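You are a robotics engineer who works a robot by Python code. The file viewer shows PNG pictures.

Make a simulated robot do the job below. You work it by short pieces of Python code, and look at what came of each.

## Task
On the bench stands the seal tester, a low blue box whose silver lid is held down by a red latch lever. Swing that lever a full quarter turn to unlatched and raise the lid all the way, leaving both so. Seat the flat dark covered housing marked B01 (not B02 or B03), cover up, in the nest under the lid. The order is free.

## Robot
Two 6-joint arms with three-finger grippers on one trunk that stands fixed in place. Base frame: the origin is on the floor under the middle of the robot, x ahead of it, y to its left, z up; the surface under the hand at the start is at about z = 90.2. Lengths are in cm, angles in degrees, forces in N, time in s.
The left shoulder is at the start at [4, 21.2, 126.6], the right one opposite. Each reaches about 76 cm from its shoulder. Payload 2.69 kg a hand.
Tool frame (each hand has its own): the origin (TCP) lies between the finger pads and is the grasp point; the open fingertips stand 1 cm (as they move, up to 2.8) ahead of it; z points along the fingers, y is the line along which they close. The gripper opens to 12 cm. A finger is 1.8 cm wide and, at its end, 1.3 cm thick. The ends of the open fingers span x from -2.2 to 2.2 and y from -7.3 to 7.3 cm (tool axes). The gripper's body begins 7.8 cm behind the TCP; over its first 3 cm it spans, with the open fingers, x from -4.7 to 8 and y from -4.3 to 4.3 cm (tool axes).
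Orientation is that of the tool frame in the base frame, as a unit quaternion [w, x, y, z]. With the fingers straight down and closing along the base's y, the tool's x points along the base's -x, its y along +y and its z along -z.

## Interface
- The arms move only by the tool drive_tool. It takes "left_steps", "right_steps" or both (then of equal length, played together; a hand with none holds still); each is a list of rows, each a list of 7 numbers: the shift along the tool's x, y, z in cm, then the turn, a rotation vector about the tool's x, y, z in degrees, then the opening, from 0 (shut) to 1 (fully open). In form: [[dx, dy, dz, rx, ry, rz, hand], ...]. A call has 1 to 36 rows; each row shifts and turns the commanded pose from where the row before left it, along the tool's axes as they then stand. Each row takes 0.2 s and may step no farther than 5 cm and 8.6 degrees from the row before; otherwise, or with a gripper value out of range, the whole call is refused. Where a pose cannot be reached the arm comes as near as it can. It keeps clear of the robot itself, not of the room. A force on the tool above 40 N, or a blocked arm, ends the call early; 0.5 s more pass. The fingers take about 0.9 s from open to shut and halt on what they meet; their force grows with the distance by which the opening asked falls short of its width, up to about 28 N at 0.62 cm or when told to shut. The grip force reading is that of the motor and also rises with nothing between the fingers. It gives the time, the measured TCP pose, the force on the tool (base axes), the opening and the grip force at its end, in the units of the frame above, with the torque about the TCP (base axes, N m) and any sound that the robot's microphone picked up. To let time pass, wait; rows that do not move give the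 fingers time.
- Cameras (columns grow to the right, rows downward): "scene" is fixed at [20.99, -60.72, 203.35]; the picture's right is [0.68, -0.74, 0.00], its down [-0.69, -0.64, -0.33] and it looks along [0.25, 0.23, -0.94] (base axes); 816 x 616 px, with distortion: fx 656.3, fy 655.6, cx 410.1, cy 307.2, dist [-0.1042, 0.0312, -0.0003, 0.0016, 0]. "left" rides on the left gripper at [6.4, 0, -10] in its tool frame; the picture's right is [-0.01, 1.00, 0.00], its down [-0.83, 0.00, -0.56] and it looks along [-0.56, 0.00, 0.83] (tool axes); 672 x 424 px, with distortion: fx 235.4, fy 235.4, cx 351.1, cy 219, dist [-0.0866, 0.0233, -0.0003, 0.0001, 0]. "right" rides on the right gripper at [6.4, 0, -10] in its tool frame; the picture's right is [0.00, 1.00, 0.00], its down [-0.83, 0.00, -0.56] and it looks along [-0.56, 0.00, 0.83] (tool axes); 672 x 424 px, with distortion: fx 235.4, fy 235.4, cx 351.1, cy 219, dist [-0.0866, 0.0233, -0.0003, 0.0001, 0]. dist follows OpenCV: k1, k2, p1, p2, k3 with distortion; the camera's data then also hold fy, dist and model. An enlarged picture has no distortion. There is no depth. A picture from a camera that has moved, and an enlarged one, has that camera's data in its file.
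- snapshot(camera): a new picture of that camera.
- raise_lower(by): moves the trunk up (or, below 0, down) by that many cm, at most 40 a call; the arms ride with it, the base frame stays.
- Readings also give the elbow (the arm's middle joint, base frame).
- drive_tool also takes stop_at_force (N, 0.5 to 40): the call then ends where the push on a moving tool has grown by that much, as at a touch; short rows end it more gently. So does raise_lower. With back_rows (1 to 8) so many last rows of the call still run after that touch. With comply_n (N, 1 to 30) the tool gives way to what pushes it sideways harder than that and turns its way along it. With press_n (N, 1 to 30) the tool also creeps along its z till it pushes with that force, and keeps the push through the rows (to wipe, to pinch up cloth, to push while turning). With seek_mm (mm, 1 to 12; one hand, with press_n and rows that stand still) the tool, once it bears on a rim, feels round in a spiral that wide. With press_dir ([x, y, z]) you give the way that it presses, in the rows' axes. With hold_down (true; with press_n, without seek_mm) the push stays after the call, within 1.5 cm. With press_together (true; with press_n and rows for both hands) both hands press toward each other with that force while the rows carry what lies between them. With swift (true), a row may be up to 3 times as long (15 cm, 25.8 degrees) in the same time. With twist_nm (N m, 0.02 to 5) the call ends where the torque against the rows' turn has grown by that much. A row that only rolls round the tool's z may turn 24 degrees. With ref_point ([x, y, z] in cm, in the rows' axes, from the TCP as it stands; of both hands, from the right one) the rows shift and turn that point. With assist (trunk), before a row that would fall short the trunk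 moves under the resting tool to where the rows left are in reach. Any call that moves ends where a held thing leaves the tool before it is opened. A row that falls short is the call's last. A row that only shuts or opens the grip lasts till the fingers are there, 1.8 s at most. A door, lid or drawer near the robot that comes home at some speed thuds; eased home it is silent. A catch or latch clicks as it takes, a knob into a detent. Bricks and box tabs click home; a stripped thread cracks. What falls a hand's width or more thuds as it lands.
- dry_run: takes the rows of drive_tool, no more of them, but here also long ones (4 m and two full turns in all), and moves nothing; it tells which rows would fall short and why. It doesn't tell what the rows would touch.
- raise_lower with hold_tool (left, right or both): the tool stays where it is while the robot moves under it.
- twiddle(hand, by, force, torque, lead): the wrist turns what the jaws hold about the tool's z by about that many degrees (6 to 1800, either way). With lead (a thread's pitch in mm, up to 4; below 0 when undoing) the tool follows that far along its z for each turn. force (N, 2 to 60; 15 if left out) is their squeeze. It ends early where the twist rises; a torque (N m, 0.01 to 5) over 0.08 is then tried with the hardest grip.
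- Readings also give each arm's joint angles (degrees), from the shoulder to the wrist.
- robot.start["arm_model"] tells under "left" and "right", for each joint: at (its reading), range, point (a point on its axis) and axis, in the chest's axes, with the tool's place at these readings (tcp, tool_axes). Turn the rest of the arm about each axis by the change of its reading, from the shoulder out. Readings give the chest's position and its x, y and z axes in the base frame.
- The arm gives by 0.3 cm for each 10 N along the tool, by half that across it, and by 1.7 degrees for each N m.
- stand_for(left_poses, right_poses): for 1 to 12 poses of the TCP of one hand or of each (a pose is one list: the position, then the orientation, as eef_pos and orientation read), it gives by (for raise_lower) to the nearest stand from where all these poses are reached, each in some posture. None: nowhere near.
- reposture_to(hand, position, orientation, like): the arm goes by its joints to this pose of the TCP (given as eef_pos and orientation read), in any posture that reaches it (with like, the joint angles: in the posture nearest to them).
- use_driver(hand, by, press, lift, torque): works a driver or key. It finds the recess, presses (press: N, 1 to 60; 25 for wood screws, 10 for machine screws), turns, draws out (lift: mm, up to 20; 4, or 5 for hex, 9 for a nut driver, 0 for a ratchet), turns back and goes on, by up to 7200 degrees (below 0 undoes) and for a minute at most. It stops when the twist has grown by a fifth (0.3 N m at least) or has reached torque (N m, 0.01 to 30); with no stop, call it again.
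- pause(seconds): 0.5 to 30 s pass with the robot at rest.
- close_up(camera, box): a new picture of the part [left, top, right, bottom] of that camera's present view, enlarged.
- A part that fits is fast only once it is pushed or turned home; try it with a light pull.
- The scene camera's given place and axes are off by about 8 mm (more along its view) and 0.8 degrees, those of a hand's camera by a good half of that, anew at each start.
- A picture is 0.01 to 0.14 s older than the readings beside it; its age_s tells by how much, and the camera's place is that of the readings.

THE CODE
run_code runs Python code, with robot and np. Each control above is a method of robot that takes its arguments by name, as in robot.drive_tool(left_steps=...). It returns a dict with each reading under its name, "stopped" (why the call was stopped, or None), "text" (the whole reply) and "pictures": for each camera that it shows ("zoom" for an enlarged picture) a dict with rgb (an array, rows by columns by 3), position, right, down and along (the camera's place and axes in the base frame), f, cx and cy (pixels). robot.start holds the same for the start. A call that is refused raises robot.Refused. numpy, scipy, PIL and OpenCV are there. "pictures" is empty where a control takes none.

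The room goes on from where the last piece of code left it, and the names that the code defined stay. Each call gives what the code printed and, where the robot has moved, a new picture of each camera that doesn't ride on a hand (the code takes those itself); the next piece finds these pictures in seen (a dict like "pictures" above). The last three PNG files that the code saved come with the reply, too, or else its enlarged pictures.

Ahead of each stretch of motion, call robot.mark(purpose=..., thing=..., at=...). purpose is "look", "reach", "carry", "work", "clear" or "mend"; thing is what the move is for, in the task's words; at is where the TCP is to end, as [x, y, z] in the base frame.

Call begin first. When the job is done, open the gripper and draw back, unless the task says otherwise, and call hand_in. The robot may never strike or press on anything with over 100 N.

Request:
begin()

```text
The code runs in /workdir/runs/start0.
clock: 0.0
left_eef_pos: [55.18, 21.19, 100.63]
left_orientation: [0.001, 0.0, 1.0, 0.0]
left_ft_force: [0.0, 0.2, 0.6]
left_moment: [-0.01, 0.02, -0.03]
left_opening: 12.0
left_gripper_force: 0.0
left_joint angles: [65.5, 0.0, 0.0, 44.9, 0.0, -110.4, 0.0]
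left_elbow: [31.89, 21.25, 116.88]
right_eef_pos: [27.67, -35.78, 121.52]
right_orientation: [0.0, 0.0, 1.0, -0.001]
right_ft_force: [0.8, 0.5, 0.2]
right_moment: [-0.03, -0.01, 0.01]
right_opening: 11.98
right_gripper_force: 0.0
right_joint angles: [5.7, 135.2, 0.0, 117.8, -46.2, 76.0, -160.2]
right_elbow: [4.7, -41.94, 147.37]
trunk travel left (down, up): [-39.3, 10.5]
chest position: [0.02, -0.1, 126.46]
chest axes: [[1.0, -0.0002, -0.0002], [0.0002, 1.0, 0.0001], [0.0002, -0.0001, 1.0]]
at 0 s; pictures: scene
```

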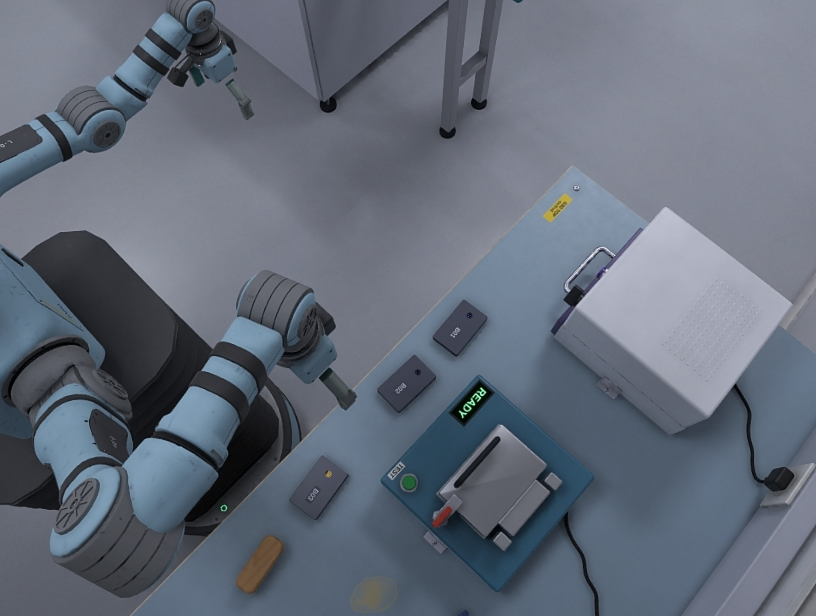

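```python
from PIL import Image
import json
print({k:v for k,v in robot.start.items() if k not in('pictures','text')})
p=robot.start['pictures']['scene']
print({k:v for k,v in p.items() if k!='rgb'})
def sv(r,name,cam='zoom'):
    Image.fromarray(r['pictures'][cam]['rgb']).save(name); return r['pictures'][cam]
z1=sv(robot.close_up(camera='scene',box=[370,365,610,605]),'z1.png')
z2=sv(robot.close_up(camera='scene',box=[365,285,505,425]),'z2.png')
z3=sv(robot.close_up(camera='scene',box=[405,460,505,560]),'z3.png')
print({k:v for k,v in z1.items() if k!='rgb'}, z1['rgb'].shape)
```

```text
{'stopped': None, 'clock': 0.0, 'left_eef_pos': [55.18, 21.19, 100.63], 'left_orientation': [0.001, 0.0, 1.0, 0.0], 'left_ft_force': [0.0, 0.2, 0.6], 'left_moment': [-0.01, 0.02, -0.03], 'left_opening': 12.0, 'left_gripper_force': 0.0, 'left_joint angles': [65.5, 0.0, 0.0, 44.9, 0.0, -110.4, 0.0], 'left_elbow': [31.89, 21.25, 116.88], 'right_eef_pos': [27.67, -35.78, 121.52], 'right_orientation': [0.0, 0.0, 1.0, -0.001], 'right_ft_force': [0.8, 0.5, 0.2], 'right_moment': [-0.03, -0.01, 0.01], 'right_opening': 11.98, 'right_gripper_force': 0.0, 'right_joint angles': [5.7, 135.2, 0.0, 117.8, -46.2, 76.0, -160.2], 'right_elbow': [4.7, -41.94, 147.37], 'trunk travel left (down, up)': [-39.3, 10.5], 'chest position': [0.02, -0.1, 126.46], 'chest axes': [[1.0, -0.0002, -0.0002], [0.0002, 1.0, 0.0001], [0.0002, -0.0001, 1.0]], 'arm_model': {'left': {'at': [65.52, -0.01, 0.0, 44.92, -0.03, -110.44, -0.04], 'range': [[-66.0, 170.0], [-23.0, 147.0], [0.0, 0.0], [2.0, 144.0], [-164.0, 164.0], [-115.0, 115.0], [-172.0, 172.0]], 'point': [[3.98, 14.75, 0.01], [3.98, 21.22, 0.01], [11.98, 21.22, -3.63], [31.81, 21.21, -9.61], [39.94, 21.21, -9.54], [55.15, 21.21, -3.86], [55.16, 21.21, -9.36]], 'axis':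 [[0.0, -1.0, 0.0001], [0.4142, 0.0001, 0.9102], [0.0, 0.0, 0.0], [-0.0001, -1.0, 0.0002], [-0.937, 0.0001, -0.3495], [0.0, -1.0, -0.0003], [-0.0002, -0.0003, 1.0]], 'slides': [False, False, False, False, False, False, False], 'tcp': [55.16, 21.22, -25.9], 'tool_axes': [[-1.0, 0.0006, -0.0002], [0.0006, 1.0, 0.0003], [0.0002, 0.0003, -1.0]]}, 'right': {'at': [5.72, 135.21, 0.0, 117.79, -46.25, 76.02, -160.21], 'range': [[-66.0, 170.0], [-23.0, 147.0], [0.0, 0.0], [2.0, 144.0], [-164.0, 164.0], [-115.0, 115.0], [-172.0, 172.0]], 'point': [[3.98, -14.73, 0.01], [3.98, -21.19, 0.01], [3.35, -27.39, 6.22], [4.66, -41.84, 20.99], [12.75, -41.06, 21.01], [27.59, -35.73, 17.09], [27.59, -35.73, 11.59]], 'axis': [[0.0, -1.0, 0.0001], [-0.995, 0.0, -0.0998], [0.0, 0.0, 0.0], [-0.0703, 0.7097, 0.701], [0.9133, 0.3284, -0.2409], [-0.3385, 0.941, -0.0002], [0.0007, 0.0001, -1.0]], 'slides': [False, False, False, False, False, False, False], 'tcp': [27.6, -35.72, -4.95], 'tool_axes': [[-1.0, 0.0002, -0.0007], [0.0002, 1.0, 0.0001], [0.0007, 0.0001, -1.0]]}}}
{'position': array([ 20.99, -60.72, 203.35]), 'right': array([ 0.6771, -0.7359,  0.    ]), 'down': array([-0.6936, -0.6383, -0.3339]), 'along': array([ 0.2457,  0.2261, -0.9426]), 'f': 656.3, 'cx': 410.1, 'cy': 307.2, 'fy': 655.6, 'dist': array([-0.1042,  0.0312, -0.0003,  0.0016,  0.    ]), 'model': 'radial', 'age_s': 0.056}
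{'position': array([ 20.99, -60.72, 203.35]), 'right': array([ 0.6771, -0.7359,  0.    ]), 'down': array([-0.6936, -0.6383, -0.3339]), 'along': array([ 0.2457,  0.2261, -0.9426]), 'f': 1612.1, 'cx': 206.0, 'cy': -142.5, 'age_s': 0.056} (612, 816, 3)
at 0 s; pictures: z1.png, z2.png, z3.png
```

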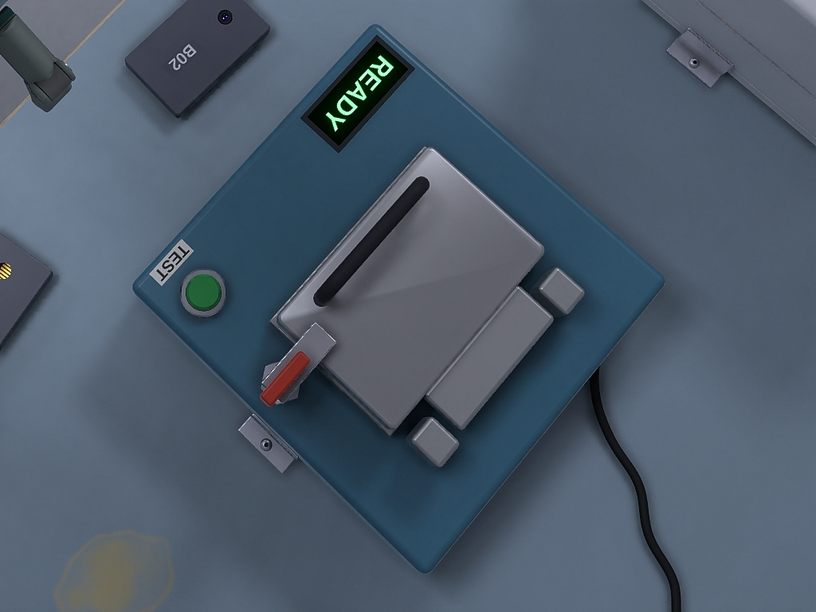

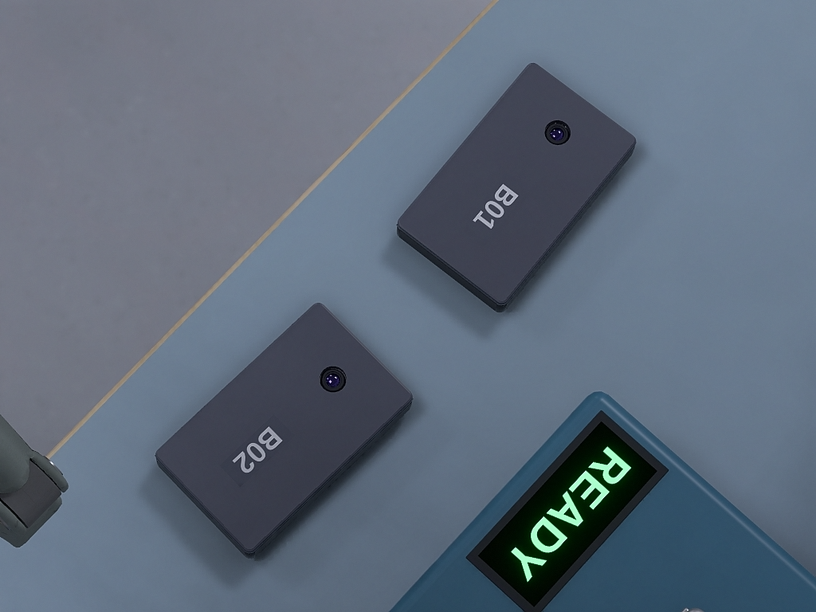

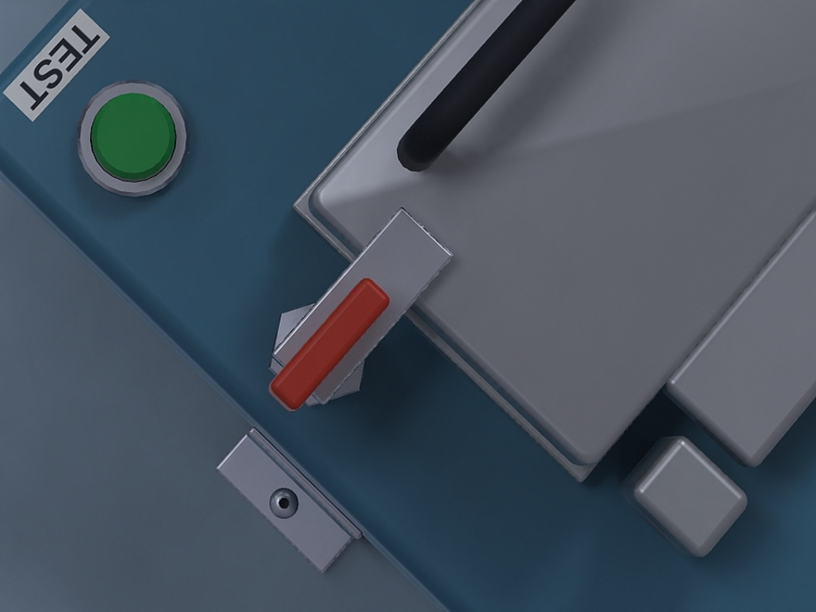

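```python
r0=sv(robot.snapshot(camera='right'),'r0.png','right')
l0=sv(robot.snapshot(camera='left'),'l0.png','left')
print({k:v for k,v in r0.items() if k!='rgb'})
import cv2
def ray(p,u,v):
    if 'dist' in p:
        K=np.array([[p['f'],0,p['cx']],[0,p.get('fy',p['f']),p['cy']],[0,0,1.]])
        x,y=cv2.undistortPointsIter(np.array([[[u,v]]],float),K,np.array(p['dist'],float),None,None,(3,100,1e-9))[0,0]
    else:
        x=(u-p['cx'])/p['f'];y=(v-p['cy'])/p['f']
    d=x*np.array(p['right'])+y*np.array(p['down'])+np.array(p['along'])
    return np.array(p['position'],float),d/np.linalg.norm(d)
def onz(p,u,v,z):
    o,d=ray(p,u,v); return o+d*(z-o[2])/d[2]
def proj(p,P):
    q=np.array(P,float)-p['position']; x=q@p['right']/(q@p['along']); y=q@p['down']/(q@p['along'])
    if 'dist' in p:
        k1,k2,p1,p2,k3=p['dist']; r2=x*x+y*y; s=1+k1*r2+k2*r2*r2
        x,y=x*s+2*p1*x*y+p2*(r2+2*x*x),y*s+p1*(r2+2*y*y)+2*p2*x*y
    return np.array([p['cx']+p['f']*x,p['cy']+p.get('fy',p['f'])*y])
def tri(*obs):
    A=np.zeros((3,3));b=np.zeros(3);rs=[ray(*o) for o in obs]
    for o,d in rs:
        M=np.eye(3)-np.outer(d,d);A+=M;b+=M@o
    P=np.linalg.solve(A,b)
    return P,[round(float(np.linalg.norm(np.cross(P-o,d))),2) for o,d in rs]
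np.set_printoptions(precision=2,suppress=True)
for n,(u,v) in dict(a=(531,61),b=(638,141),c=(503,306),d=(395,226)).items(): print(n,onz(z2,u,v,92))
for n,(u,v) in dict(a=(375,22),b=(667,281),c=(427,576),d=(131,288),lever=(286,378),h1=(320,299),h2=(423,183)).items(): print(n,onz(z1,u,v,97))
```

```text
{'position': array([ 21.17, -35.87, 131.54]), 'right': array([-4.5e-03,  1.0e+00,  2.0e-04]), 'down': array([0.8316, 0.0037, 0.5555]), 'along': array([ 0.5555,  0.0027, -0.8316]), 'f': 235.4, 'cx': 351.1, 'cy': 219.0, 'fy': 235.4, 'dist': array([-0.0866,  0.0233, -0.0003,  0.0001,  0.    ]), 'model': 'radial', 'age_s': 0.048}
a [ 57.71 -40.04  92.  ]
b [ 58.05 -45.59  92.  ]
c [ 48.99 -46.14  92.  ]
d [ 48.55 -40.67  92.  ]
a [ 47.77 -51.59  97.  ]
b [ 47.53 -76.41  97.  ]
c [ 23.85 -76.24  97.  ]
d [ 23.98 -51.46  97.  ]
lever [ 26.59 -62.39  97.  ]
h1 [ 31.65 -60.8   97.  ]
h2 [ 41.71 -60.91  97.  ]
at 0 s; pictures: r0.png, l0.png
```

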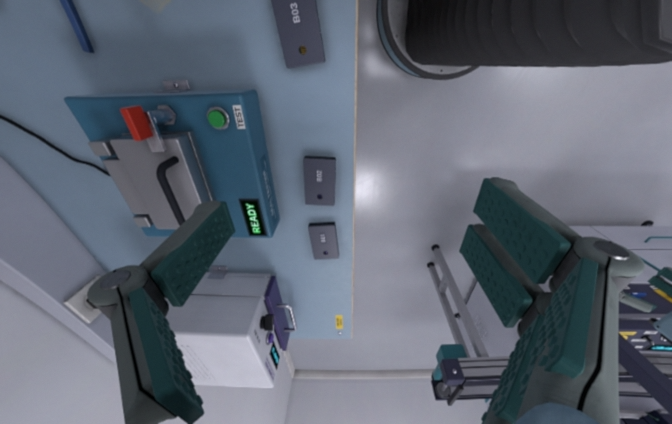

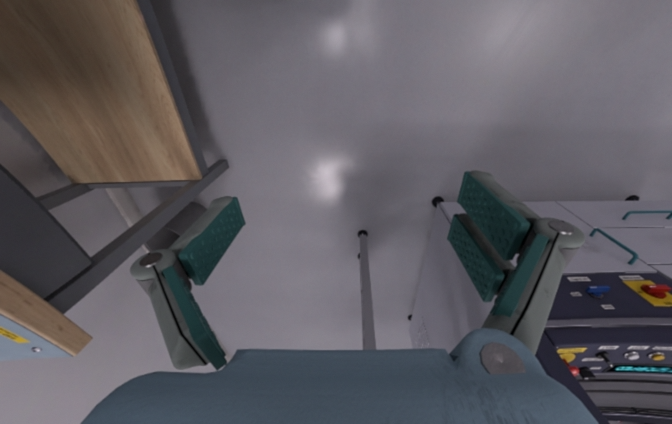

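```python
rz1=sv(robot.close_up(camera='right',box=[55,70,295,250]),'rz1.png')
rz2=sv(robot.close_up(camera='right',box=[100,85,220,185]),'rz2.png')
rz3=sv(robot.close_up(camera='right',box=[240,145,370,270]),'rz3.png')
print(rz1['rgb'].shape)
```

```text
(422, 672, 3)
at 0 s; pictures: rz1.png, rz2.png, rz3.png
```

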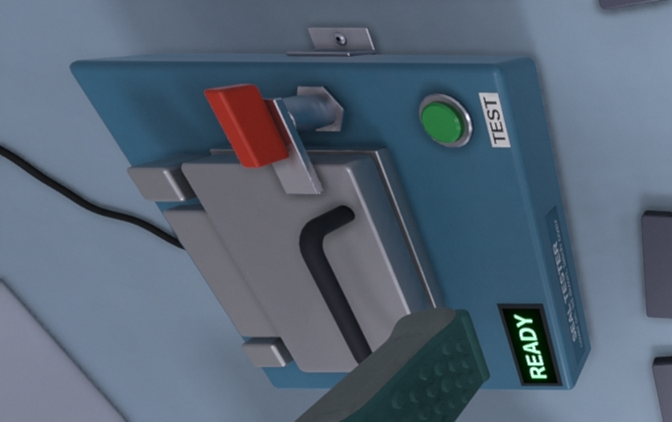

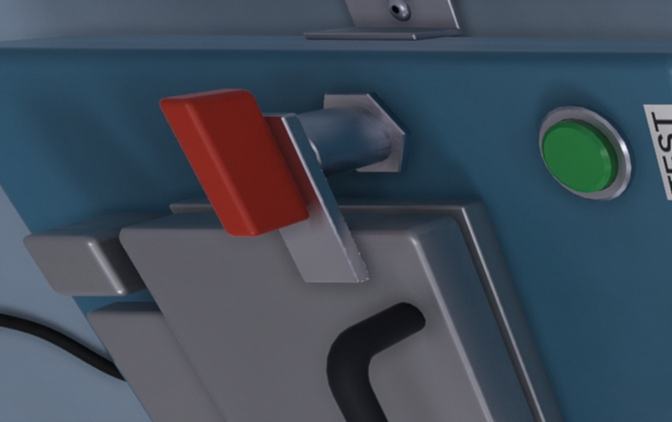

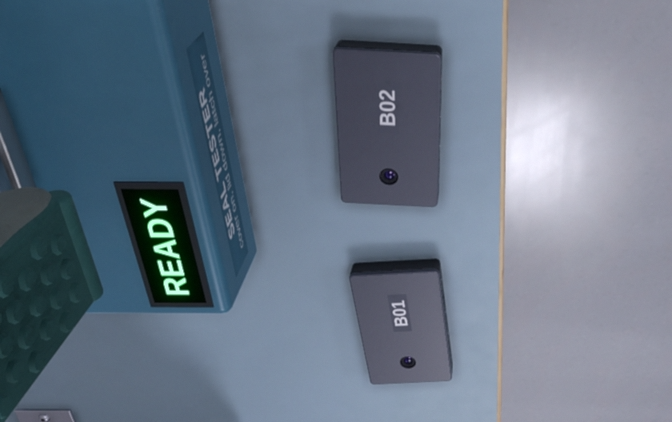

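```python
pairs={
'B01 lens':((z2,557,132),(rz3,407.5,362)),
'B02 lens':((z2,333,379),(rz3,388.5,176)),
'B01 a':((z2,531,61),(rz3,453.5,381)),
'B01 b':((z2,638,141),(rz3,370,385)),
'B01 c':((z2,503,306),(rz3,350,275)),
'B01 d':((z2,395,226),(rz3,441,271)),
'button':((z3,133,137),(rz2,577,156)),
'screw':((z3,283,503),(rz2,400,9)),
'tongue near':((z3,403,208),(rz2,358,281)),
'tongue far':((z3,453,255),(rz2,305,282)),
'red +x near':((z3,367,277),(rz2,250,233)),
'red +x far':((z3,391,300),(rz2,228,234)),
'red -x near':((z3,268,389),(rz2,190,98)),
'red -x far':((z3,293,412),(rz2,160,99)),
'lid corner':((z3,316,200),(rz2,416,235)),
'lid back corner':((z3,590,467),(rz2,120,231)),
'nest corner':((z3,293,207),(rz2,469,206)),
'handle foot':((z3,415,152),(rz2,412,317)),
'ready':((z1,377,38),(rz1,557,386)),
'ready2':((z1,301,118),(rz1,540,304)),
'ready3':((z1,338,152),(rz1,498,304)),
'box back':((z1,427,575),(rz1,70,64)),
'hinge blk':((z3,703,558),(rz2,24,238)),
'lid far back':((z1,545,250),(rz1,298,373)),
}
for n,o in pairs.items(): print(n,*tri(*o))
rz4=sv(robot.close_up(camera='right',box=[250,150,290,220]),'rz4.png')
Image.fromarray(rz4['rgb']).rotate(-100,expand=True).resize((900,1800)).crop((0,500,900,1300)).save('rz4.png')
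z4=sv(robot.close_up(camera='scene',box=[440,415,570,555]),'z4.png')
```

```text
B01 lens [ 56.62 -42.14  91.53] [0.74, 0.74]
B02 lens [ 42.83 -42.41  90.44] [0.61, 0.61]
B01 a [ 58.21 -39.16  91.66] [0.87, 0.87]
B01 b [ 58.59 -44.86  91.67] [0.78, 0.78]
B01 c [ 49.74 -45.42  90.87] [0.71, 0.71]
B01 d [ 49.25 -39.73  91.04] [0.86, 0.86]
button [ 27.06 -55.01  97.  ] [0.16, 0.16]
screw [ 23.01 -64.32  89.66] [0.08, 0.08]
tongue near [ 30.25 -61.44 101.09] [0.21, 0.21]
tongue far [ 30.24 -63.13 101.23] [0.22, 0.22]
red +x near [ 28.12 -61.88 103.63] [0.13, 0.13]
red +x far [ 28.15 -62.67 103.51] [0.16, 0.16]
red -x near [ 24.52 -61.85 103.36] [0.12, 0.12]
red -x far [ 24.53 -62.66 103.42] [0.12, 0.12]
lid corner [ 28.99 -59.68  99.98] [0.22, 0.22]
lid back corner [ 28.77 -69.02 100.58] [0.21, 0.21]
nest corner [ 28.65 -59.33  97.31] [0.22, 0.22]
handle foot [ 31.64 -60.73 100.4 ] [0.3, 0.3]
ready [ 47.33 -52.06  97.42] [0.55, 0.55]
ready2 [ 39.91 -51.96  96.74] [0.43, 0.43]
ready3 [ 39.93 -55.24  96.67] [0.46, 0.46]
box back [ 24.02 -76.23  96.74] [0.11, 0.11]
hinge blk [ 29.05 -72.48 100.48] [0.2, 0.2]
lid far back [ 43.24 -68.91 101.27] [0.44, 0.44]
at 0 s; pictures: rz4.png, z4.png
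```

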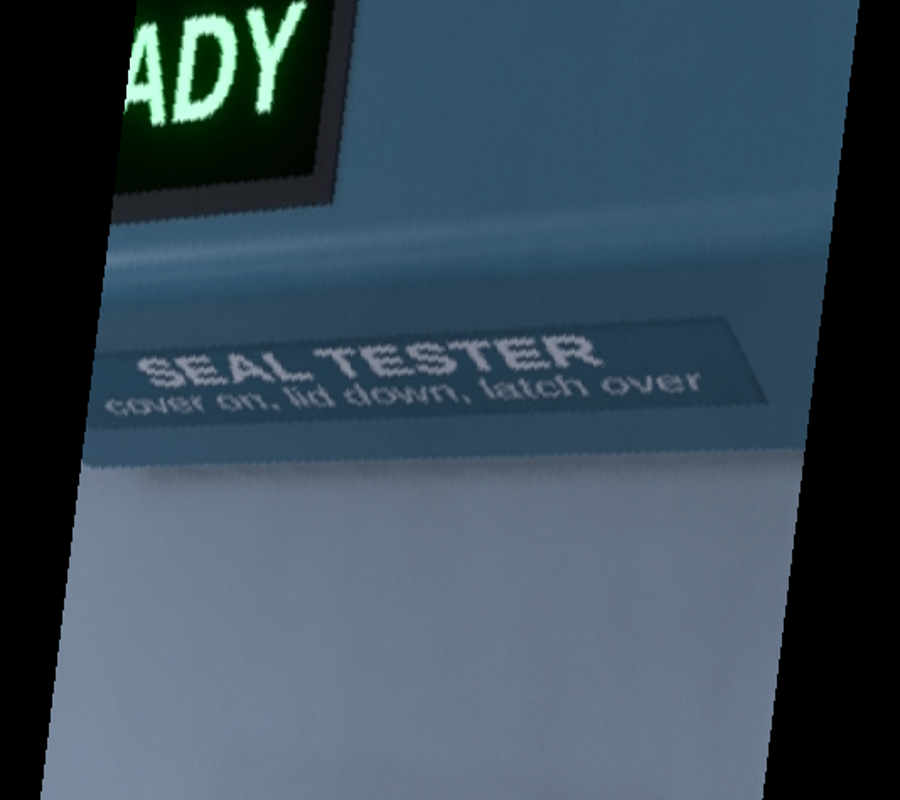

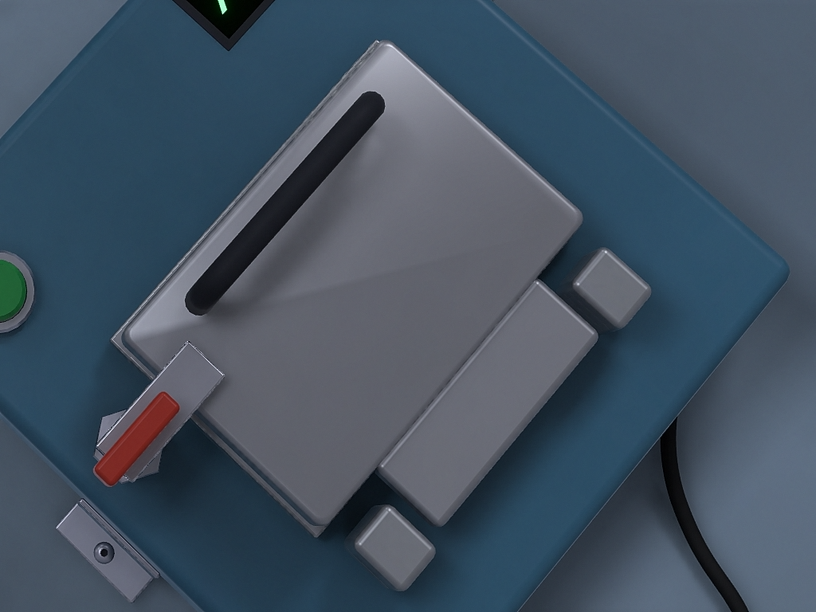

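```python
from scipy.spatial.transform import Rotation as Rot, Slerp
from scipy.optimize import least_squares
AM=robot.start['arm_model']['right']
def fk(q,chest=np.array([0.02,-0.1,126.46])):
    R=np.eye(3);t=np.zeros(3);pts=[]
    for i in range(7):
        a=np.array(AM['axis'][i]);p=np.array(AM['point'][i])
        pts.append(R@p+t+chest)
        if np.linalg.norm(a)<.5: continue
        Ri=Rot.from_rotvec(a/np.linalg.norm(a)*np.radians(q[i]-AM['at'][i])).as_matrix()
        t=R@(p-Ri@p)+t;R=R@Ri
    return R@np.array(AM['tcp'])+t+chest,R@np.array(AM['tool_axes']).T,pts
idx=[0,1,3,4,5,6];lo=np.array(AM['range'])[idx,0];hi=np.array(AM['range'])[idx,1]
def ik(P,R,q0,cz=126.46):
    def f(x):
        q=np.zeros(7);q[idx]=x;p,r,_=fk(q,np.array([0.02,-0.1,cz]))
        return np.r_[p-P,20*Rot.from_matrix(r@R.T).as_rotvec()]
    s=least_squares(f,np.clip(np.array(q0)[idx],lo+.01,hi-.01),bounds=(lo,hi))
    q=np.zeros(7);q[idx]=s.x;return q,np.linalg.norm(s.fun)
R0=np.diag([-1.,1,-1])
def rx(a):return Rot.from_euler('x',a,degrees=True).as_matrix()
def ry(a):return Rot.from_euler('y',a,degrees=True).as_matrix()
def rz(a):return Rot.from_euler('z',a,degrees=True).as_matrix()
def q2R(q):return Rot.from_quat([q[1],q[2],q[3],q[0]]).as_matrix()
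def R2q(R):x=Rot.from_matrix(R).as_quat();return [x[3],x[0],x[1],x[2]]
q=np.array(robot.start['right_joint angles'])
for s in np.linspace(0,1,6):
    P=np.array([27.67,-35.78,121.52])*(1-s)+s*np.array([26.3,-62.3,104.6]);q,e=ik(P,R0,q);print(P,q,round(e,2),fk(q)[2][3])
ql=q.copy()
for sg in(1,-1):
    q=ql
    for a in (30,60,90):
        q,e=ik(P,rz(sg*a)@R0,q);print(sg*a,q,round(e,2))
print(onz(z3,321,352,97.2),onz(z3,330,345,103.5))
zz=sv(robot.close_up(camera='scene',box=[160,20,280,130]),'a.png')
zz=sv(robot.close_up(camera='scene',box=[260,300,380,420]),'b.png')
```

```text
[ 27.67 -35.78 121.52] [   5.52  135.47    0.    117.7   -46.04   75.84 -160.36] 0.0 [  4.75 -41.84 147.54]
[ 27.4  -41.08 118.14] [  11.04  114.38    0.    115.    -63.37   90.14 -157.37] 0.0 [  4.4  -47.99 138.88]
[ 27.12 -46.39 114.75] [  23.48   90.02    0.    107.26  -82.42  113.93 -161.21] 0.78 [  6.54 -50.6  127.59]
[ 26.85 -51.69 111.37] [  16.02   89.72    0.     96.23  -89.1   110.26 -172.  ] 2.21 [  6.7 -50.6 127.1]
[ 26.57 -57.   107.98] [   4.34   92.52    0.     91.15  -92.79   99.82 -172.  ] 4.66 [  6.66 -50.58 127.97]
[ 26.3 -62.3 104.6] [  -9.04   95.42    0.     85.25  -95.15   86.27 -172.  ] 6.92 [  7.17 -50.47 128.77]
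30 [ -24.28  104.81    0.    100.74 -103.58   74.94 -172.  ] 12.58
60 [ -40.24  114.      0.    111.13 -119.03   66.34 -172.  ] 17.17
90 [ -54.14  120.75    0.    117.99 -137.05   65.59 -172.  ] 21.06
-30 [   0.15   90.13    0.     67.13  -90.52   92.11 -172.  ] 0.99
-60 [   0.37   90.01    0.     65.7   -89.93   92.17 -144.3 ] 0.86
-90 [   0.37   90.01    0.     65.71  -89.93   92.17 -114.29] 0.87
[ 26.22 -62.34  97.2 ] [ 26.18 -62.3  103.5 ]
at 0 s; pictures: a.png, b.png
```

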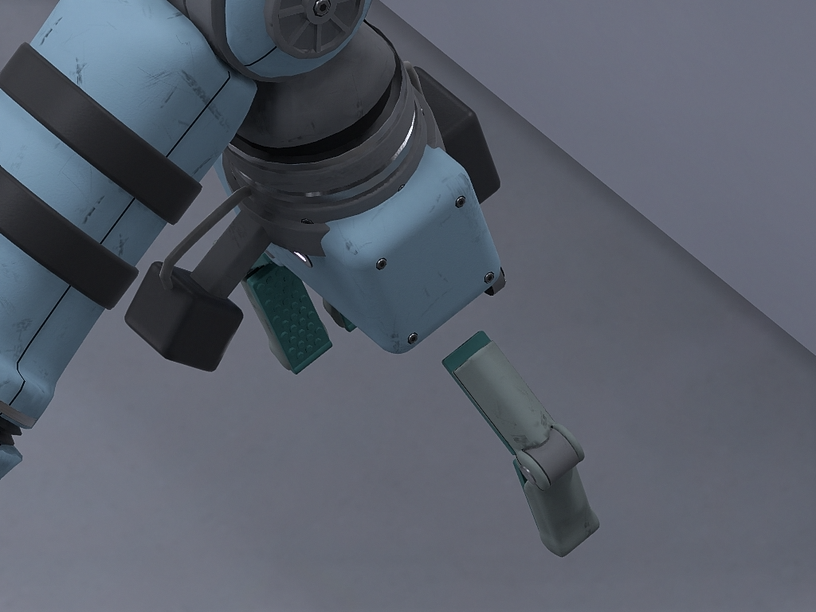

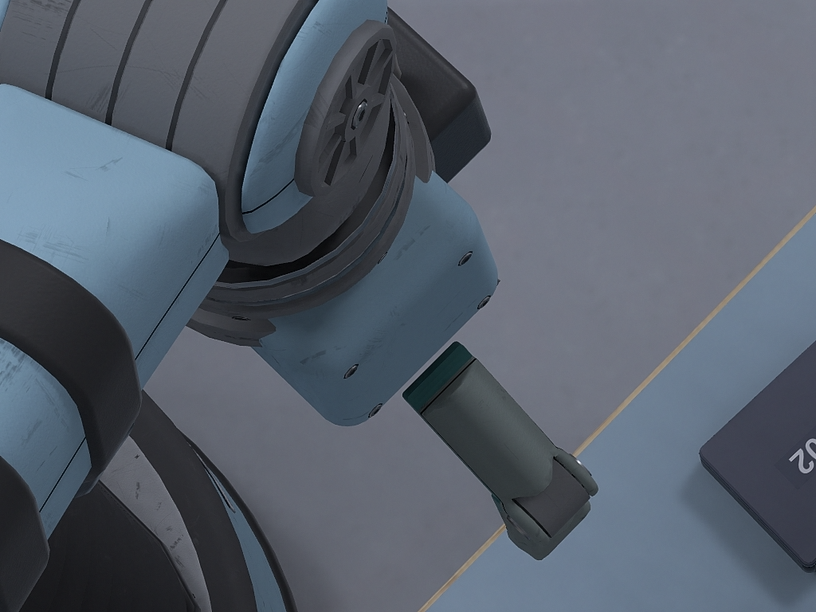

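```python
RL=rz(180)@R0
for cz in (110,114,118,122,126.5,132,134,136.5):
    q,e=ik(np.array([26.2,-62.3,104.6]),RL,[-10,110,0,66,-75,80,-25],cz);print(cz,q,round(e,2),fk(q,np.array([0,-.1,cz]))[2][3])
print(robot.stand_for(right_poses=[[26.2,-62.3,104.6]+R2q(rz(a)@RL) for a in(-90,0,90)])['text'])
def rows_from(P0,Rr,poses):
    rows=[]
    for P,R,g in poses:
        rows.append([float(x) for x in np.r_[Rr.T@(np.array(P)-P0),np.degrees(Rot.from_matrix(Rr.T@R).as_rotvec()),g]]);P0=np.array(P);Rr=R
    return rows
P0=np.array(robot.start['right_eef_pos']);Rs=q2R(robot.start['right_orientation'])
poses=[(P0+(np.array([26.2,-62.3,113])-P0)*s,rz(-180*s)@R0,1) for s in np.linspace(0,1,24)[1:]]+[(np.array([26.2,-62.3,z]),RL,1) for z in (110,107,104.6)]
print(robot.dry_run(right_steps=rows_from(P0,Rs,poses))['text'])
for cz in(114,126.5,136.5):
  q=np.array(robot.start['right_joint angles']);print(cz)
  for P,R,g in poses[::3]+poses[-1:]:
    q,e=ik(P,R,q,cz);print(P,q,round(e,2))
```

```text
110 [ -3.21 113.52   0.    56.8  -68.31  99.87 -30.64] 0.0 [  7.4  -48.17 121.54]
114 [  3.01 105.6    0.    63.19 -77.35  99.68 -26.16] 0.0 [  6.33 -49.52 122.03]
118 [ 17.66  92.08   0.    67.48 -95.06 107.07 -23.6 ] 0.0 [  6.3  -50.59 119.87]
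122 [ 11.51  90.01   0.    66.2  -94.53 101.9  -24.21] 0.65 [  6.69 -50.6  122.57]
126.5 [  0.27  90.01   0.    65.61 -89.88  92.2  -24.39] 0.92 [  6.75 -50.61 126.53]
132 [-13.41  90.01   0.    66.4  -84.4   78.91 -24.22] 0.56 [  6.68 -50.61 131.38]
134 [-18.26  90.01   0.    67.08 -82.6   73.72 -24.03] 0.24 [  6.61 -50.61 133.15]
136.5 [ -9.59  81.63   0.    66.35 -93.79  77.87 -23.96] 0.0 [  6.   -50.29 131.85]
by: 10.0
right hand would fall short: row 11, 13 (row 11: joint 5 at its end (1 is at the shoulder); short by 0.7 cm and 4.0 degrees; the last pose is in reach with the trunk moved by -10.0 cm; with assist the robot looks for a place from which the rows are in reach)
114
[ 27.61 -36.93 121.15] [   7.85  147.      0.     94.18  -31.53   93.52 -169.81] 0.76
[ 27.41 -40.39 120.04] [   7.14  142.54    0.     91.61  -37.34   95.87 -147.72] 0.0
[ 27.22 -43.85 118.93] [   7.59  136.35    0.     88.56  -43.79   98.64 -126.23] 0.0
[ 27.03 -47.31 117.82] [   7.66  130.91    0.     84.34  -49.81  101.35 -106.1 ] 0.0
[ 26.84 -50.77 116.7 ] [  6.98 126.46   0.    78.87 -55.18 103.49 -87.45] 0.0
[ 26.65 -54.23 115.59] [  5.   123.21   0.    71.93 -59.46 104.61 -70.35] 0.0
[ 26.46 -57.69 114.48] [  0.92 121.33   0.    63.09 -61.89 104.46 -54.84] 0.0
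[ 26.26 -61.15 113.37] [ -6.56 120.86   0.    51.3  -61.19 103.27 -41.3 ] 0.0
[ 26.2 -62.3 107. ] [ -0.85 110.53   0.    59.65 -71.68  99.47 -28.68] 0.0
[ 26.2 -62.3 104.6] [  3.01 105.6    0.    63.19 -77.35  99.68 -26.16] 0.0
126.5
[ 27.61 -36.93 121.15] [   6.39  131.72    0.    116.95  -49.21   78.44 -151.98] 0.0
[ 27.41 -40.39 120.04] [   9.9   120.63    0.    113.83  -58.05   87.4  -128.34] 0.0
[ 27.22 -43.85 118.93] [  15.21  109.21    0.    109.66  -66.98   98.07 -106.51] 0.0
[ 27.03 -47.31 117.82] [ 26.7   93.45   0.   104.4  -79.58 115.   -85.85] 0.02
[ 26.84 -50.77 116.7 ] [ 24.14  93.13   0.    96.12 -83.97 115.   -71.51] 0.69
[ 26.65 -54.23 115.59] [ 23.09  91.84   0.    87.36 -89.01 115.   -57.55] 0.94
[ 26.46 -57.69 114.48] [ 23.46  90.01   0.    78.58 -94.68 114.56 -43.64] 0.78
[ 26.26 -61.15 113.37] [ 21.61  90.01   0.    70.19 -97.57 110.81 -28.99] 0.26
[ 26.2 -62.3 107. ] [  6.29  90.01   0.    65.79 -92.37  97.51 -24.33] 0.84
[ 26.2 -62.3 104.6] [  0.27  90.01   0.    65.61 -89.87  92.2  -24.39] 0.92
136.5
[ 27.61 -36.93 121.15] [  -0.81  114.15    0.    127.03  -70.78   75.08 -137.52] 0.0
[ 27.41 -40.39 120.04] [  13.24   90.02    0.    122.25  -82.74  101.78 -115.73] 0.29
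[ 27.22 -43.85 118.93] [  10.3    90.02    0.    114.59  -85.29  102.35 -100.22] 1.43
[ 27.03 -47.31 117.82] [  7.5   90.02   0.   105.78 -87.37 101.86 -85.75] 2.23
[ 26.84 -50.77 116.7 ] [  4.87  90.02   0.    96.17 -88.81 100.32 -71.99] 2.62
[ 26.65 -54.23 115.59] [  2.36  90.01   0.    86.32 -89.5   97.76 -58.41] 2.57
[ 26.46 -57.69 114.48] [ -0.15  90.01   0.    76.86 -89.44  94.29 -44.43] 2.11
[ 26.26 -61.15 113.37] [ -2.8   90.01   0.    68.28 -88.64  90.05 -29.58] 1.25
[ 26.2 -62.3 107. ] [-18.5   90.01   0.    67.12 -82.52  73.46 -24.02] 0.22
[ 26.2 -62.3 104.6] [ -9.59  81.63   0.    66.35 -93.79  77.87 -23.96] 0.0
at 0 s; pictures: scene
```

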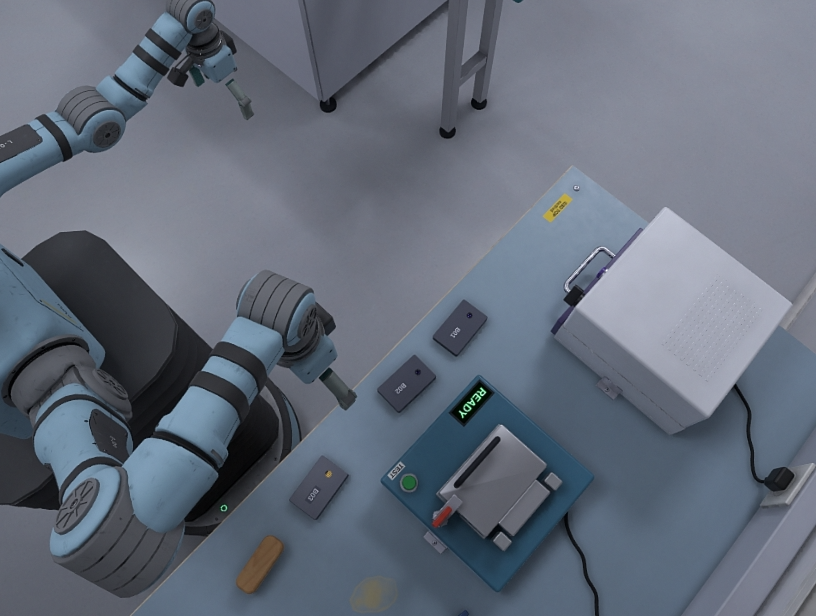

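```python
S={'r':robot.start};LOG=[]
def show(r):
    S['r']=r;LOG.append({k:v for k,v in r.items() if k!='pictures'})
    print('\n'.join(l for l in r['text'].split('\n') if not l.startswith(('left_','chest axes'))))
def cur():return np.array(S['r']['right_eef_pos']),q2R(S['r']['right_orientation'])
def line(Pa,Ra,Pb,Rb,ga,gb,n,ease=False):
    sl=Slerp([0,1],Rot.from_matrix([Ra,Rb]));out=[]
    for s in np.linspace(0,1,n+1)[1:]:
        if ease:s=s*s*(3-2*s)
        out.append((np.array(Pa)*(1-s)+np.array(Pb)*s,sl(s).as_matrix(),ga+(gb-ga)*s))
    return out
robot.mark(purpose='reach',thing='red latch lever',at=[26.2,-62.3,104.6])
show(robot.raise_lower(by=-11))
r1=sv(robot.snapshot(camera='right'),'r1.png','right');pose1=cur()
r1a=sv(robot.close_up(camera='right',box=[10,90,250,270]),'r1a.png')
r1b=sv(robot.close_up(camera='right',box=[230,170,380,300]),'r1b.png')
P0,Rs=cur()
poses=[(P0+(np.array([26.2,-62.3,110.5])-P0)*s,rz(-180*s)@R0,1-0.65*max(0,2*s-1)) for s in np.linspace(0,1,23)[1:]]
print(robot.dry_run(right_steps=rows_from(P0,Rs,poses+[(np.array([26.2,-62.3,z]),RL,.35) for z in (107,104.6)]))['text'])
```

```text
clock: 1.9
right_eef_pos: [27.6, -35.77, 110.65]
right_orientation: [0.0, 0.0, 1.0, -0.001]
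right_ft_force: [-0.1, -0.2, -0.2]
right_moment: [0.03, 0.01, -0.03]
right_opening: 11.98
right_gripper_force: 0.0
right_joint angles: [5.8, 135.2, 0.0, 117.8, -46.2, 76.1, -160.2]
right_elbow: [4.63, -41.87, 136.74]
trunk travel left (down, up): [-28.3, 21.5]
chest position: [-0.05, 0.1, 115.54]
every row is in reach
at 2 s; pictures: scene, r1.png, r1a.png, r1b.png
```

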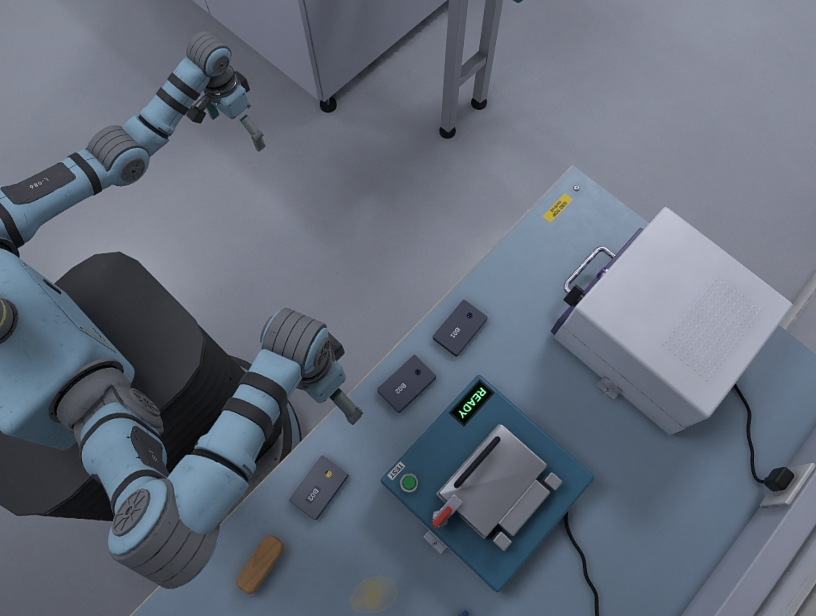

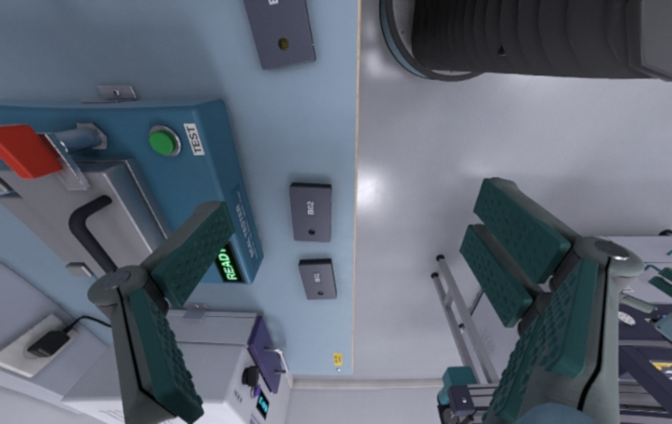

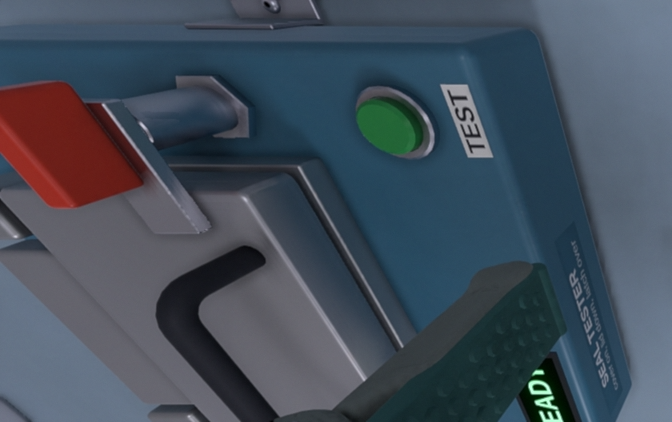

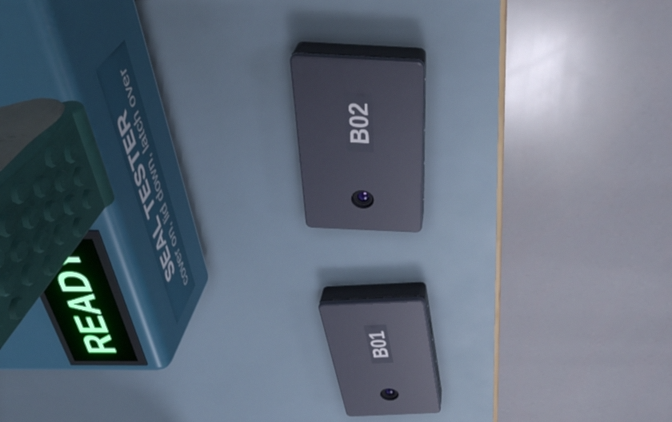

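```python
show(robot.drive_tool(right_steps=rows_from(P0,Rs,poses)));CMD=poses[-1]
r2=sv(robot.snapshot(camera='right'),'r2.png','right');pose2=cur()
r2a=sv(robot.close_up(camera='right',box=[270,110,440,240]),'r2a.png')
r2b=sv(robot.close_up(camera='right',box=[190,0,530,220]),'r2b.png')
```

```text
clock: 6.7
right_eef_pos: [26.4, -62.28, 110.23]
right_orientation: [-0.002, 1.0, -0.003, -0.001]
right_ft_force: [0.0, -0.5, 0.5]
right_moment: [0.03, 0.01, 0.0]
right_opening: 4.17
right_gripper_force: 0.1
right_joint angles: [-3.9, 113.9, 0.0, 56.1, -67.6, 99.8, -30.8]
right_elbow: [7.77, -47.93, 127.54]
right joints allow a turn about the tool's z of: [200.0, -140.0]
trunk travel left (down, up): [-28.3, 21.5]
chest position: [-0.01, 0.05, 115.54]
at 7 s; pictures: scene, r2.png, r2a.png, r2b.png
```

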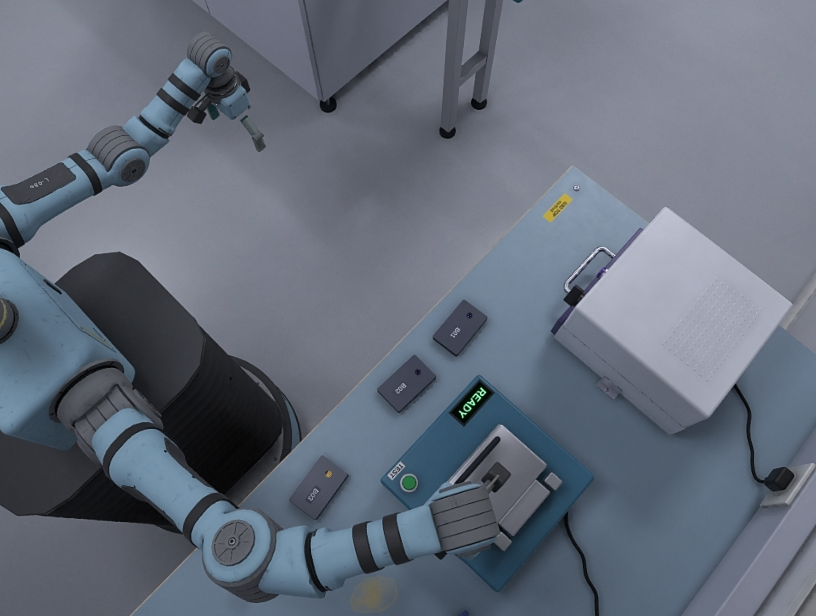

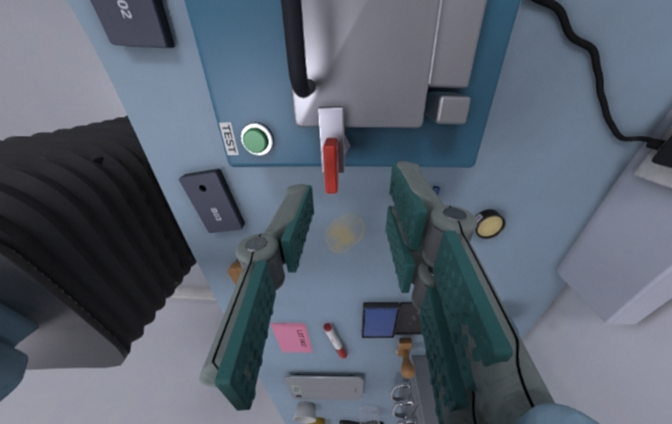

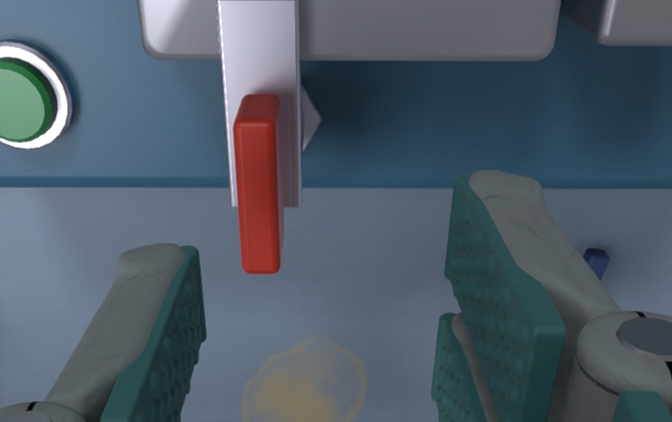

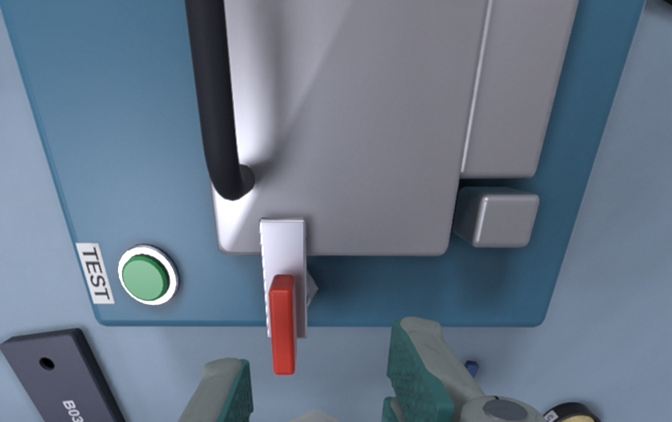

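```python
OBS={n:list(o) for n,o in pairs.items() if n not in('lid corner','lid back corner','handle foot','box back','lid far back','hinge blk')}
def add(n,*o):OBS.setdefault(n,[]).extend(o)
add('B01 lens',(r1b,389,394));add('B02 lens',(r1b,362.5,199))
add('B01 a',(r1b,441,412));add('B01 b',(r1b,345,416));add('B01 c',(r1b,319,304));add('B01 d',(r1b,426,298))
add('button',(r1a,386,127),(r2b,142,279))
add('screw',(r1a,272,5))
add('tongue near',(r1a,195,233),(r2b,261,220));add('tongue far',(r1a,153,233),(r2b,304,220))
add('red +x near',(r2a,235,122),(r1a,72,205));add('red +x far',(r2a,276,122),(r1a,52,207))
add('red -x near',(r2a,243,273));add('red -x far',(r2a,280,273))
add('nest corner',(r1a,303,164))
add('test a',(z3,3,93),(rz1,497,92),(r1a,466,84),(r2b,93,304))
add('test b',(z3,33,122),(rz1,478,93),(r1a,440,84),(r2b,114,304))
add('test c',(z3,80,8),(rz1,511,148),(r1a,493,157),(r2b,75,243))
add('test d',(z3,109,36),(rz1,492,148),(r1a,468,158),(r2b,98,243))
add('ready',(r1b,148,365));add('ready4',(z1,414,69),(rz1,523,386),(r1b,72,364))
add('B03 hole',(p,328.5,474),(r0,302.5,50.5),(r1,283,44),(r2b,47,364))
def isscene(c):return c['position'][2]>190
def corr(c,x):
    d=x[:6] if isscene(c) else x[6:12]
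    M=np.array([c['right'],c['down'],c['along']]).T
    M2=M@Rot.from_rotvec(np.radians(d[3:])).as_matrix()
    o={k:v for k,v in c.items() if k!='rgb'};o.update(position=c['position']+M@d[:3],right=M2[:,0],down=M2[:,1],along=M2[:,2]);return o
def bundle(verbose=True):
    global X,PT
    names=list(OBS);x0=np.r_[np.zeros(12),np.concatenate([tri(*OBS[n])[0] for n in names])]
    sig=np.array([.6,.6,1.2,.6,.6,.6,.3,.3,.4,.35,.35,.35])
    def f(x):
        res=[x[:12]/sig];cc={}
        for i,n in enumerate(names):
            P=x[12+3*i:15+3*i]
            for c,u,v in OBS[n]:
                if id(c) not in cc:cc[id(c)]=corr(c,x)
                k=cc[id(c)];dep=(P-k['position'])@k['along']
                s=np.hypot(1.2,0.05*c['f']/dep)
                res.append((proj(k,P)-[u,v])/s)
        return np.concatenate(res)
    s=least_squares(f,x0,loss='soft_l1');X=s.x[:12];PT={n:s.x[12+3*i:15+3*i] for i,n in enumerate(names)}
    cov=np.sqrt(np.diag(np.linalg.inv(s.jac.T@s.jac)))
    print(X,cov[:12],s.cost)
    if verbose:
        for i,n in enumerate(names):print(n,PT[n],cov[12+3*i:15+3*i],T(*OBS[n])[1])
def C(c):return corr(c,X)
def T(*o):return tri(*[(C(c),u,v) for c,u,v in o])
def Z(c,u,v,z):return onz(C(c),u,v,z)
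bundle()
for n in('lid corner','lid back corner','handle foot','box back','lid far back','hinge blk'):print(n,*T(*pairs[n]))
def tool_pt(c,pose,u,v,y):
    o,d=ray(C(c),u,v);o=pose[1].T@(o-pose[0]);d=pose[1].T@d;return o+d*(y-o[1])/d[1]
def tool_ptx(c,pose,u,v,x):
    o,d=ray(C(c),u,v);o=pose[1].T@(o-pose[0]);d=pose[1].T@d;return o+d*(x-o[0])/d[0]
print(tool_pt(r2a,pose2,198,248,-2.08),tool_pt(r2a,pose2,207,338,-2.08),tool_pt(r2a,pose2,455,180,2.08),tool_ptx(r2a,pose2,455,180,2.2),tool_ptx(r2a,pose2,198,248,.9))
```

```text
[-0.4  -0.03 -0.67  0.72 -0.4  -0.13 -0.08  0.    0.08 -0.13  0.36  0.36] [0.53 0.44 0.5  0.22 0.3  0.41 0.12 0.21 0.31 0.12 0.27 0.36] 19.17123735677393
B01 lens [ 56.27 -41.11  92.67] [0.2  0.22 0.42] [0.06, 0.07, 0.01]
B02 lens [ 42.26 -41.39  92.62] [0.14 0.12 0.42] [0.02, 0.06, 0.04]
B01 a [ 57.95 -38.18  92.64] [0.21 0.23 0.42] [0.02, 0.03, 0.01]
B01 b [ 58.26 -43.82  92.68] [0.2  0.23 0.42] [0.04, 0.01, 0.03]
B01 c [ 49.24 -44.33  92.45] [0.15 0.17 0.42] [0.02, 0.02, 0.04]
B01 d [ 48.87 -38.74  92.45] [0.19 0.17 0.43] [0.13, 0.07, 0.06]
button [ 26.95 -53.56  99.04] [0.05 0.06 0.38] [0.04, 0.04, 0.01, 0.06]
screw [ 23.11 -62.68  91.34] [0.11 0.11 0.4 ] [0.01, 0.02, 0.03]
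tongue near [ 30.1  -60.   102.39] [0.09 0.08 0.37] [0.02, 0.05, 0.05, 0.03]
tongue far [ 30.11 -61.68 102.38] [0.1  0.08 0.37] [0.01, 0.02, 0.02, 0.02]
red +x near [ 28.03 -60.44 104.63] [0.09 0.08 0.37] [0.04, 0.08, 0.06, 0.05]
red +x far [ 28.07 -61.25 104.54] [0.09 0.08 0.37] [0.02, 0.03, 0.01, 0.02]
red -x near [ 24.51 -60.38 104.52] [0.09 0.08 0.37] [0.04, 0.02, 0.03]
red -x far [ 24.53 -61.21 104.5 ] [0.1  0.08 0.37] [0.01, 0.03, 0.02]
nest corner [ 28.52 -57.84  98.96] [0.08 0.08 0.38] [0.02, 0.03, 0.02]
ready [ 47.09 -50.76  98.31] [0.18 0.19 0.41] [0.04, 0.25, 0.27]
ready2 [ 39.46 -50.72  98.42] [0.13 0.13 0.46] [0.07, 0.07]
ready3 [ 39.52 -53.93  98.19] [0.12 0.13 0.44] [0.01, 0.01]
test a [ 25.46 -50.22  98.17] [0.04 0.04 0.38] [0.02, 0.04, 0.02, 0.01]
test b [ 25.48 -51.32  98.14] [0.04 0.05 0.38] [0.01, 0.04, 0.04, 0.03]
test c [ 28.5  -50.21  98.13] [0.04 0.04 0.38] [0.02, 0.04, 0.01, 0.02]
test d [ 28.51 -51.32  98.16] [0.05 0.06 0.38] [0.07, 0.05, 0.04, 0.05]
ready4 [ 47.16 -53.96  98.2 ] [0.14 0.17 0.39] [0.05, 0.04, 0.02]
B03 hole [ 19.17 -42.36  92.39] [0.1  0.1  0.41] [0.02, 0.05, 0.04, 0.09]
lid corner [ 28.86 -58.22 101.39] [0.02, 0.02]
lid back corner [ 28.72 -67.53 101.47] [0.01, 0.01]
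handle foot [ 31.45 -59.29 101.68] [0.03, 0.03]
box back [ 24.1  -74.66  97.51] [0.01, 0.01]
lid far back [ 42.99 -67.54 101.98] [0.01, 0.01]
hinge blk [ 29.01 -70.98 101.24] [0.0, 0.0]
[ 1.05 -2.08  0.94] [-0.67 -2.08  0.96] [1.91 2.08 1.69] [2.2  1.93 0.92] [ 0.9  -2.13  1.26]
at 7 s; pictures: none, as the robot has not moved
```

```python
for (u,v,y) in[(226,202,-6),(235,231,-6),(484,179,6),(474,208,6),(468,226,6),(459,250,6)]:print(tool_pt(r1,pose1,u,v,y))
im=Image.fromarray(r0['rgb']);a=im.crop((160,170,260,270)).resize((600,600),Image.BICUBIC);b=im.crop((440,165,540,265)).resize((600,600),Image.BICUBIC)
o=Image.new('RGB',(1200,600));o.paste(a,(0,0));o.paste(b,(600,0));o.save('a.png')
r2c=sv(robot.close_up(camera='right',box=[220,150,490,320]),'r2c.png')
```

```text
[ 0.85 -6.   -0.19]
[-0.87 -6.   -0.25]
[ 2.18  6.   -0.54]
[ 0.64  6.   -0.5 ]
[-0.43  6.   -0.51]
[-2.1   6.   -0.44]
at 7 s; pictures: a.png, r2c.png
```

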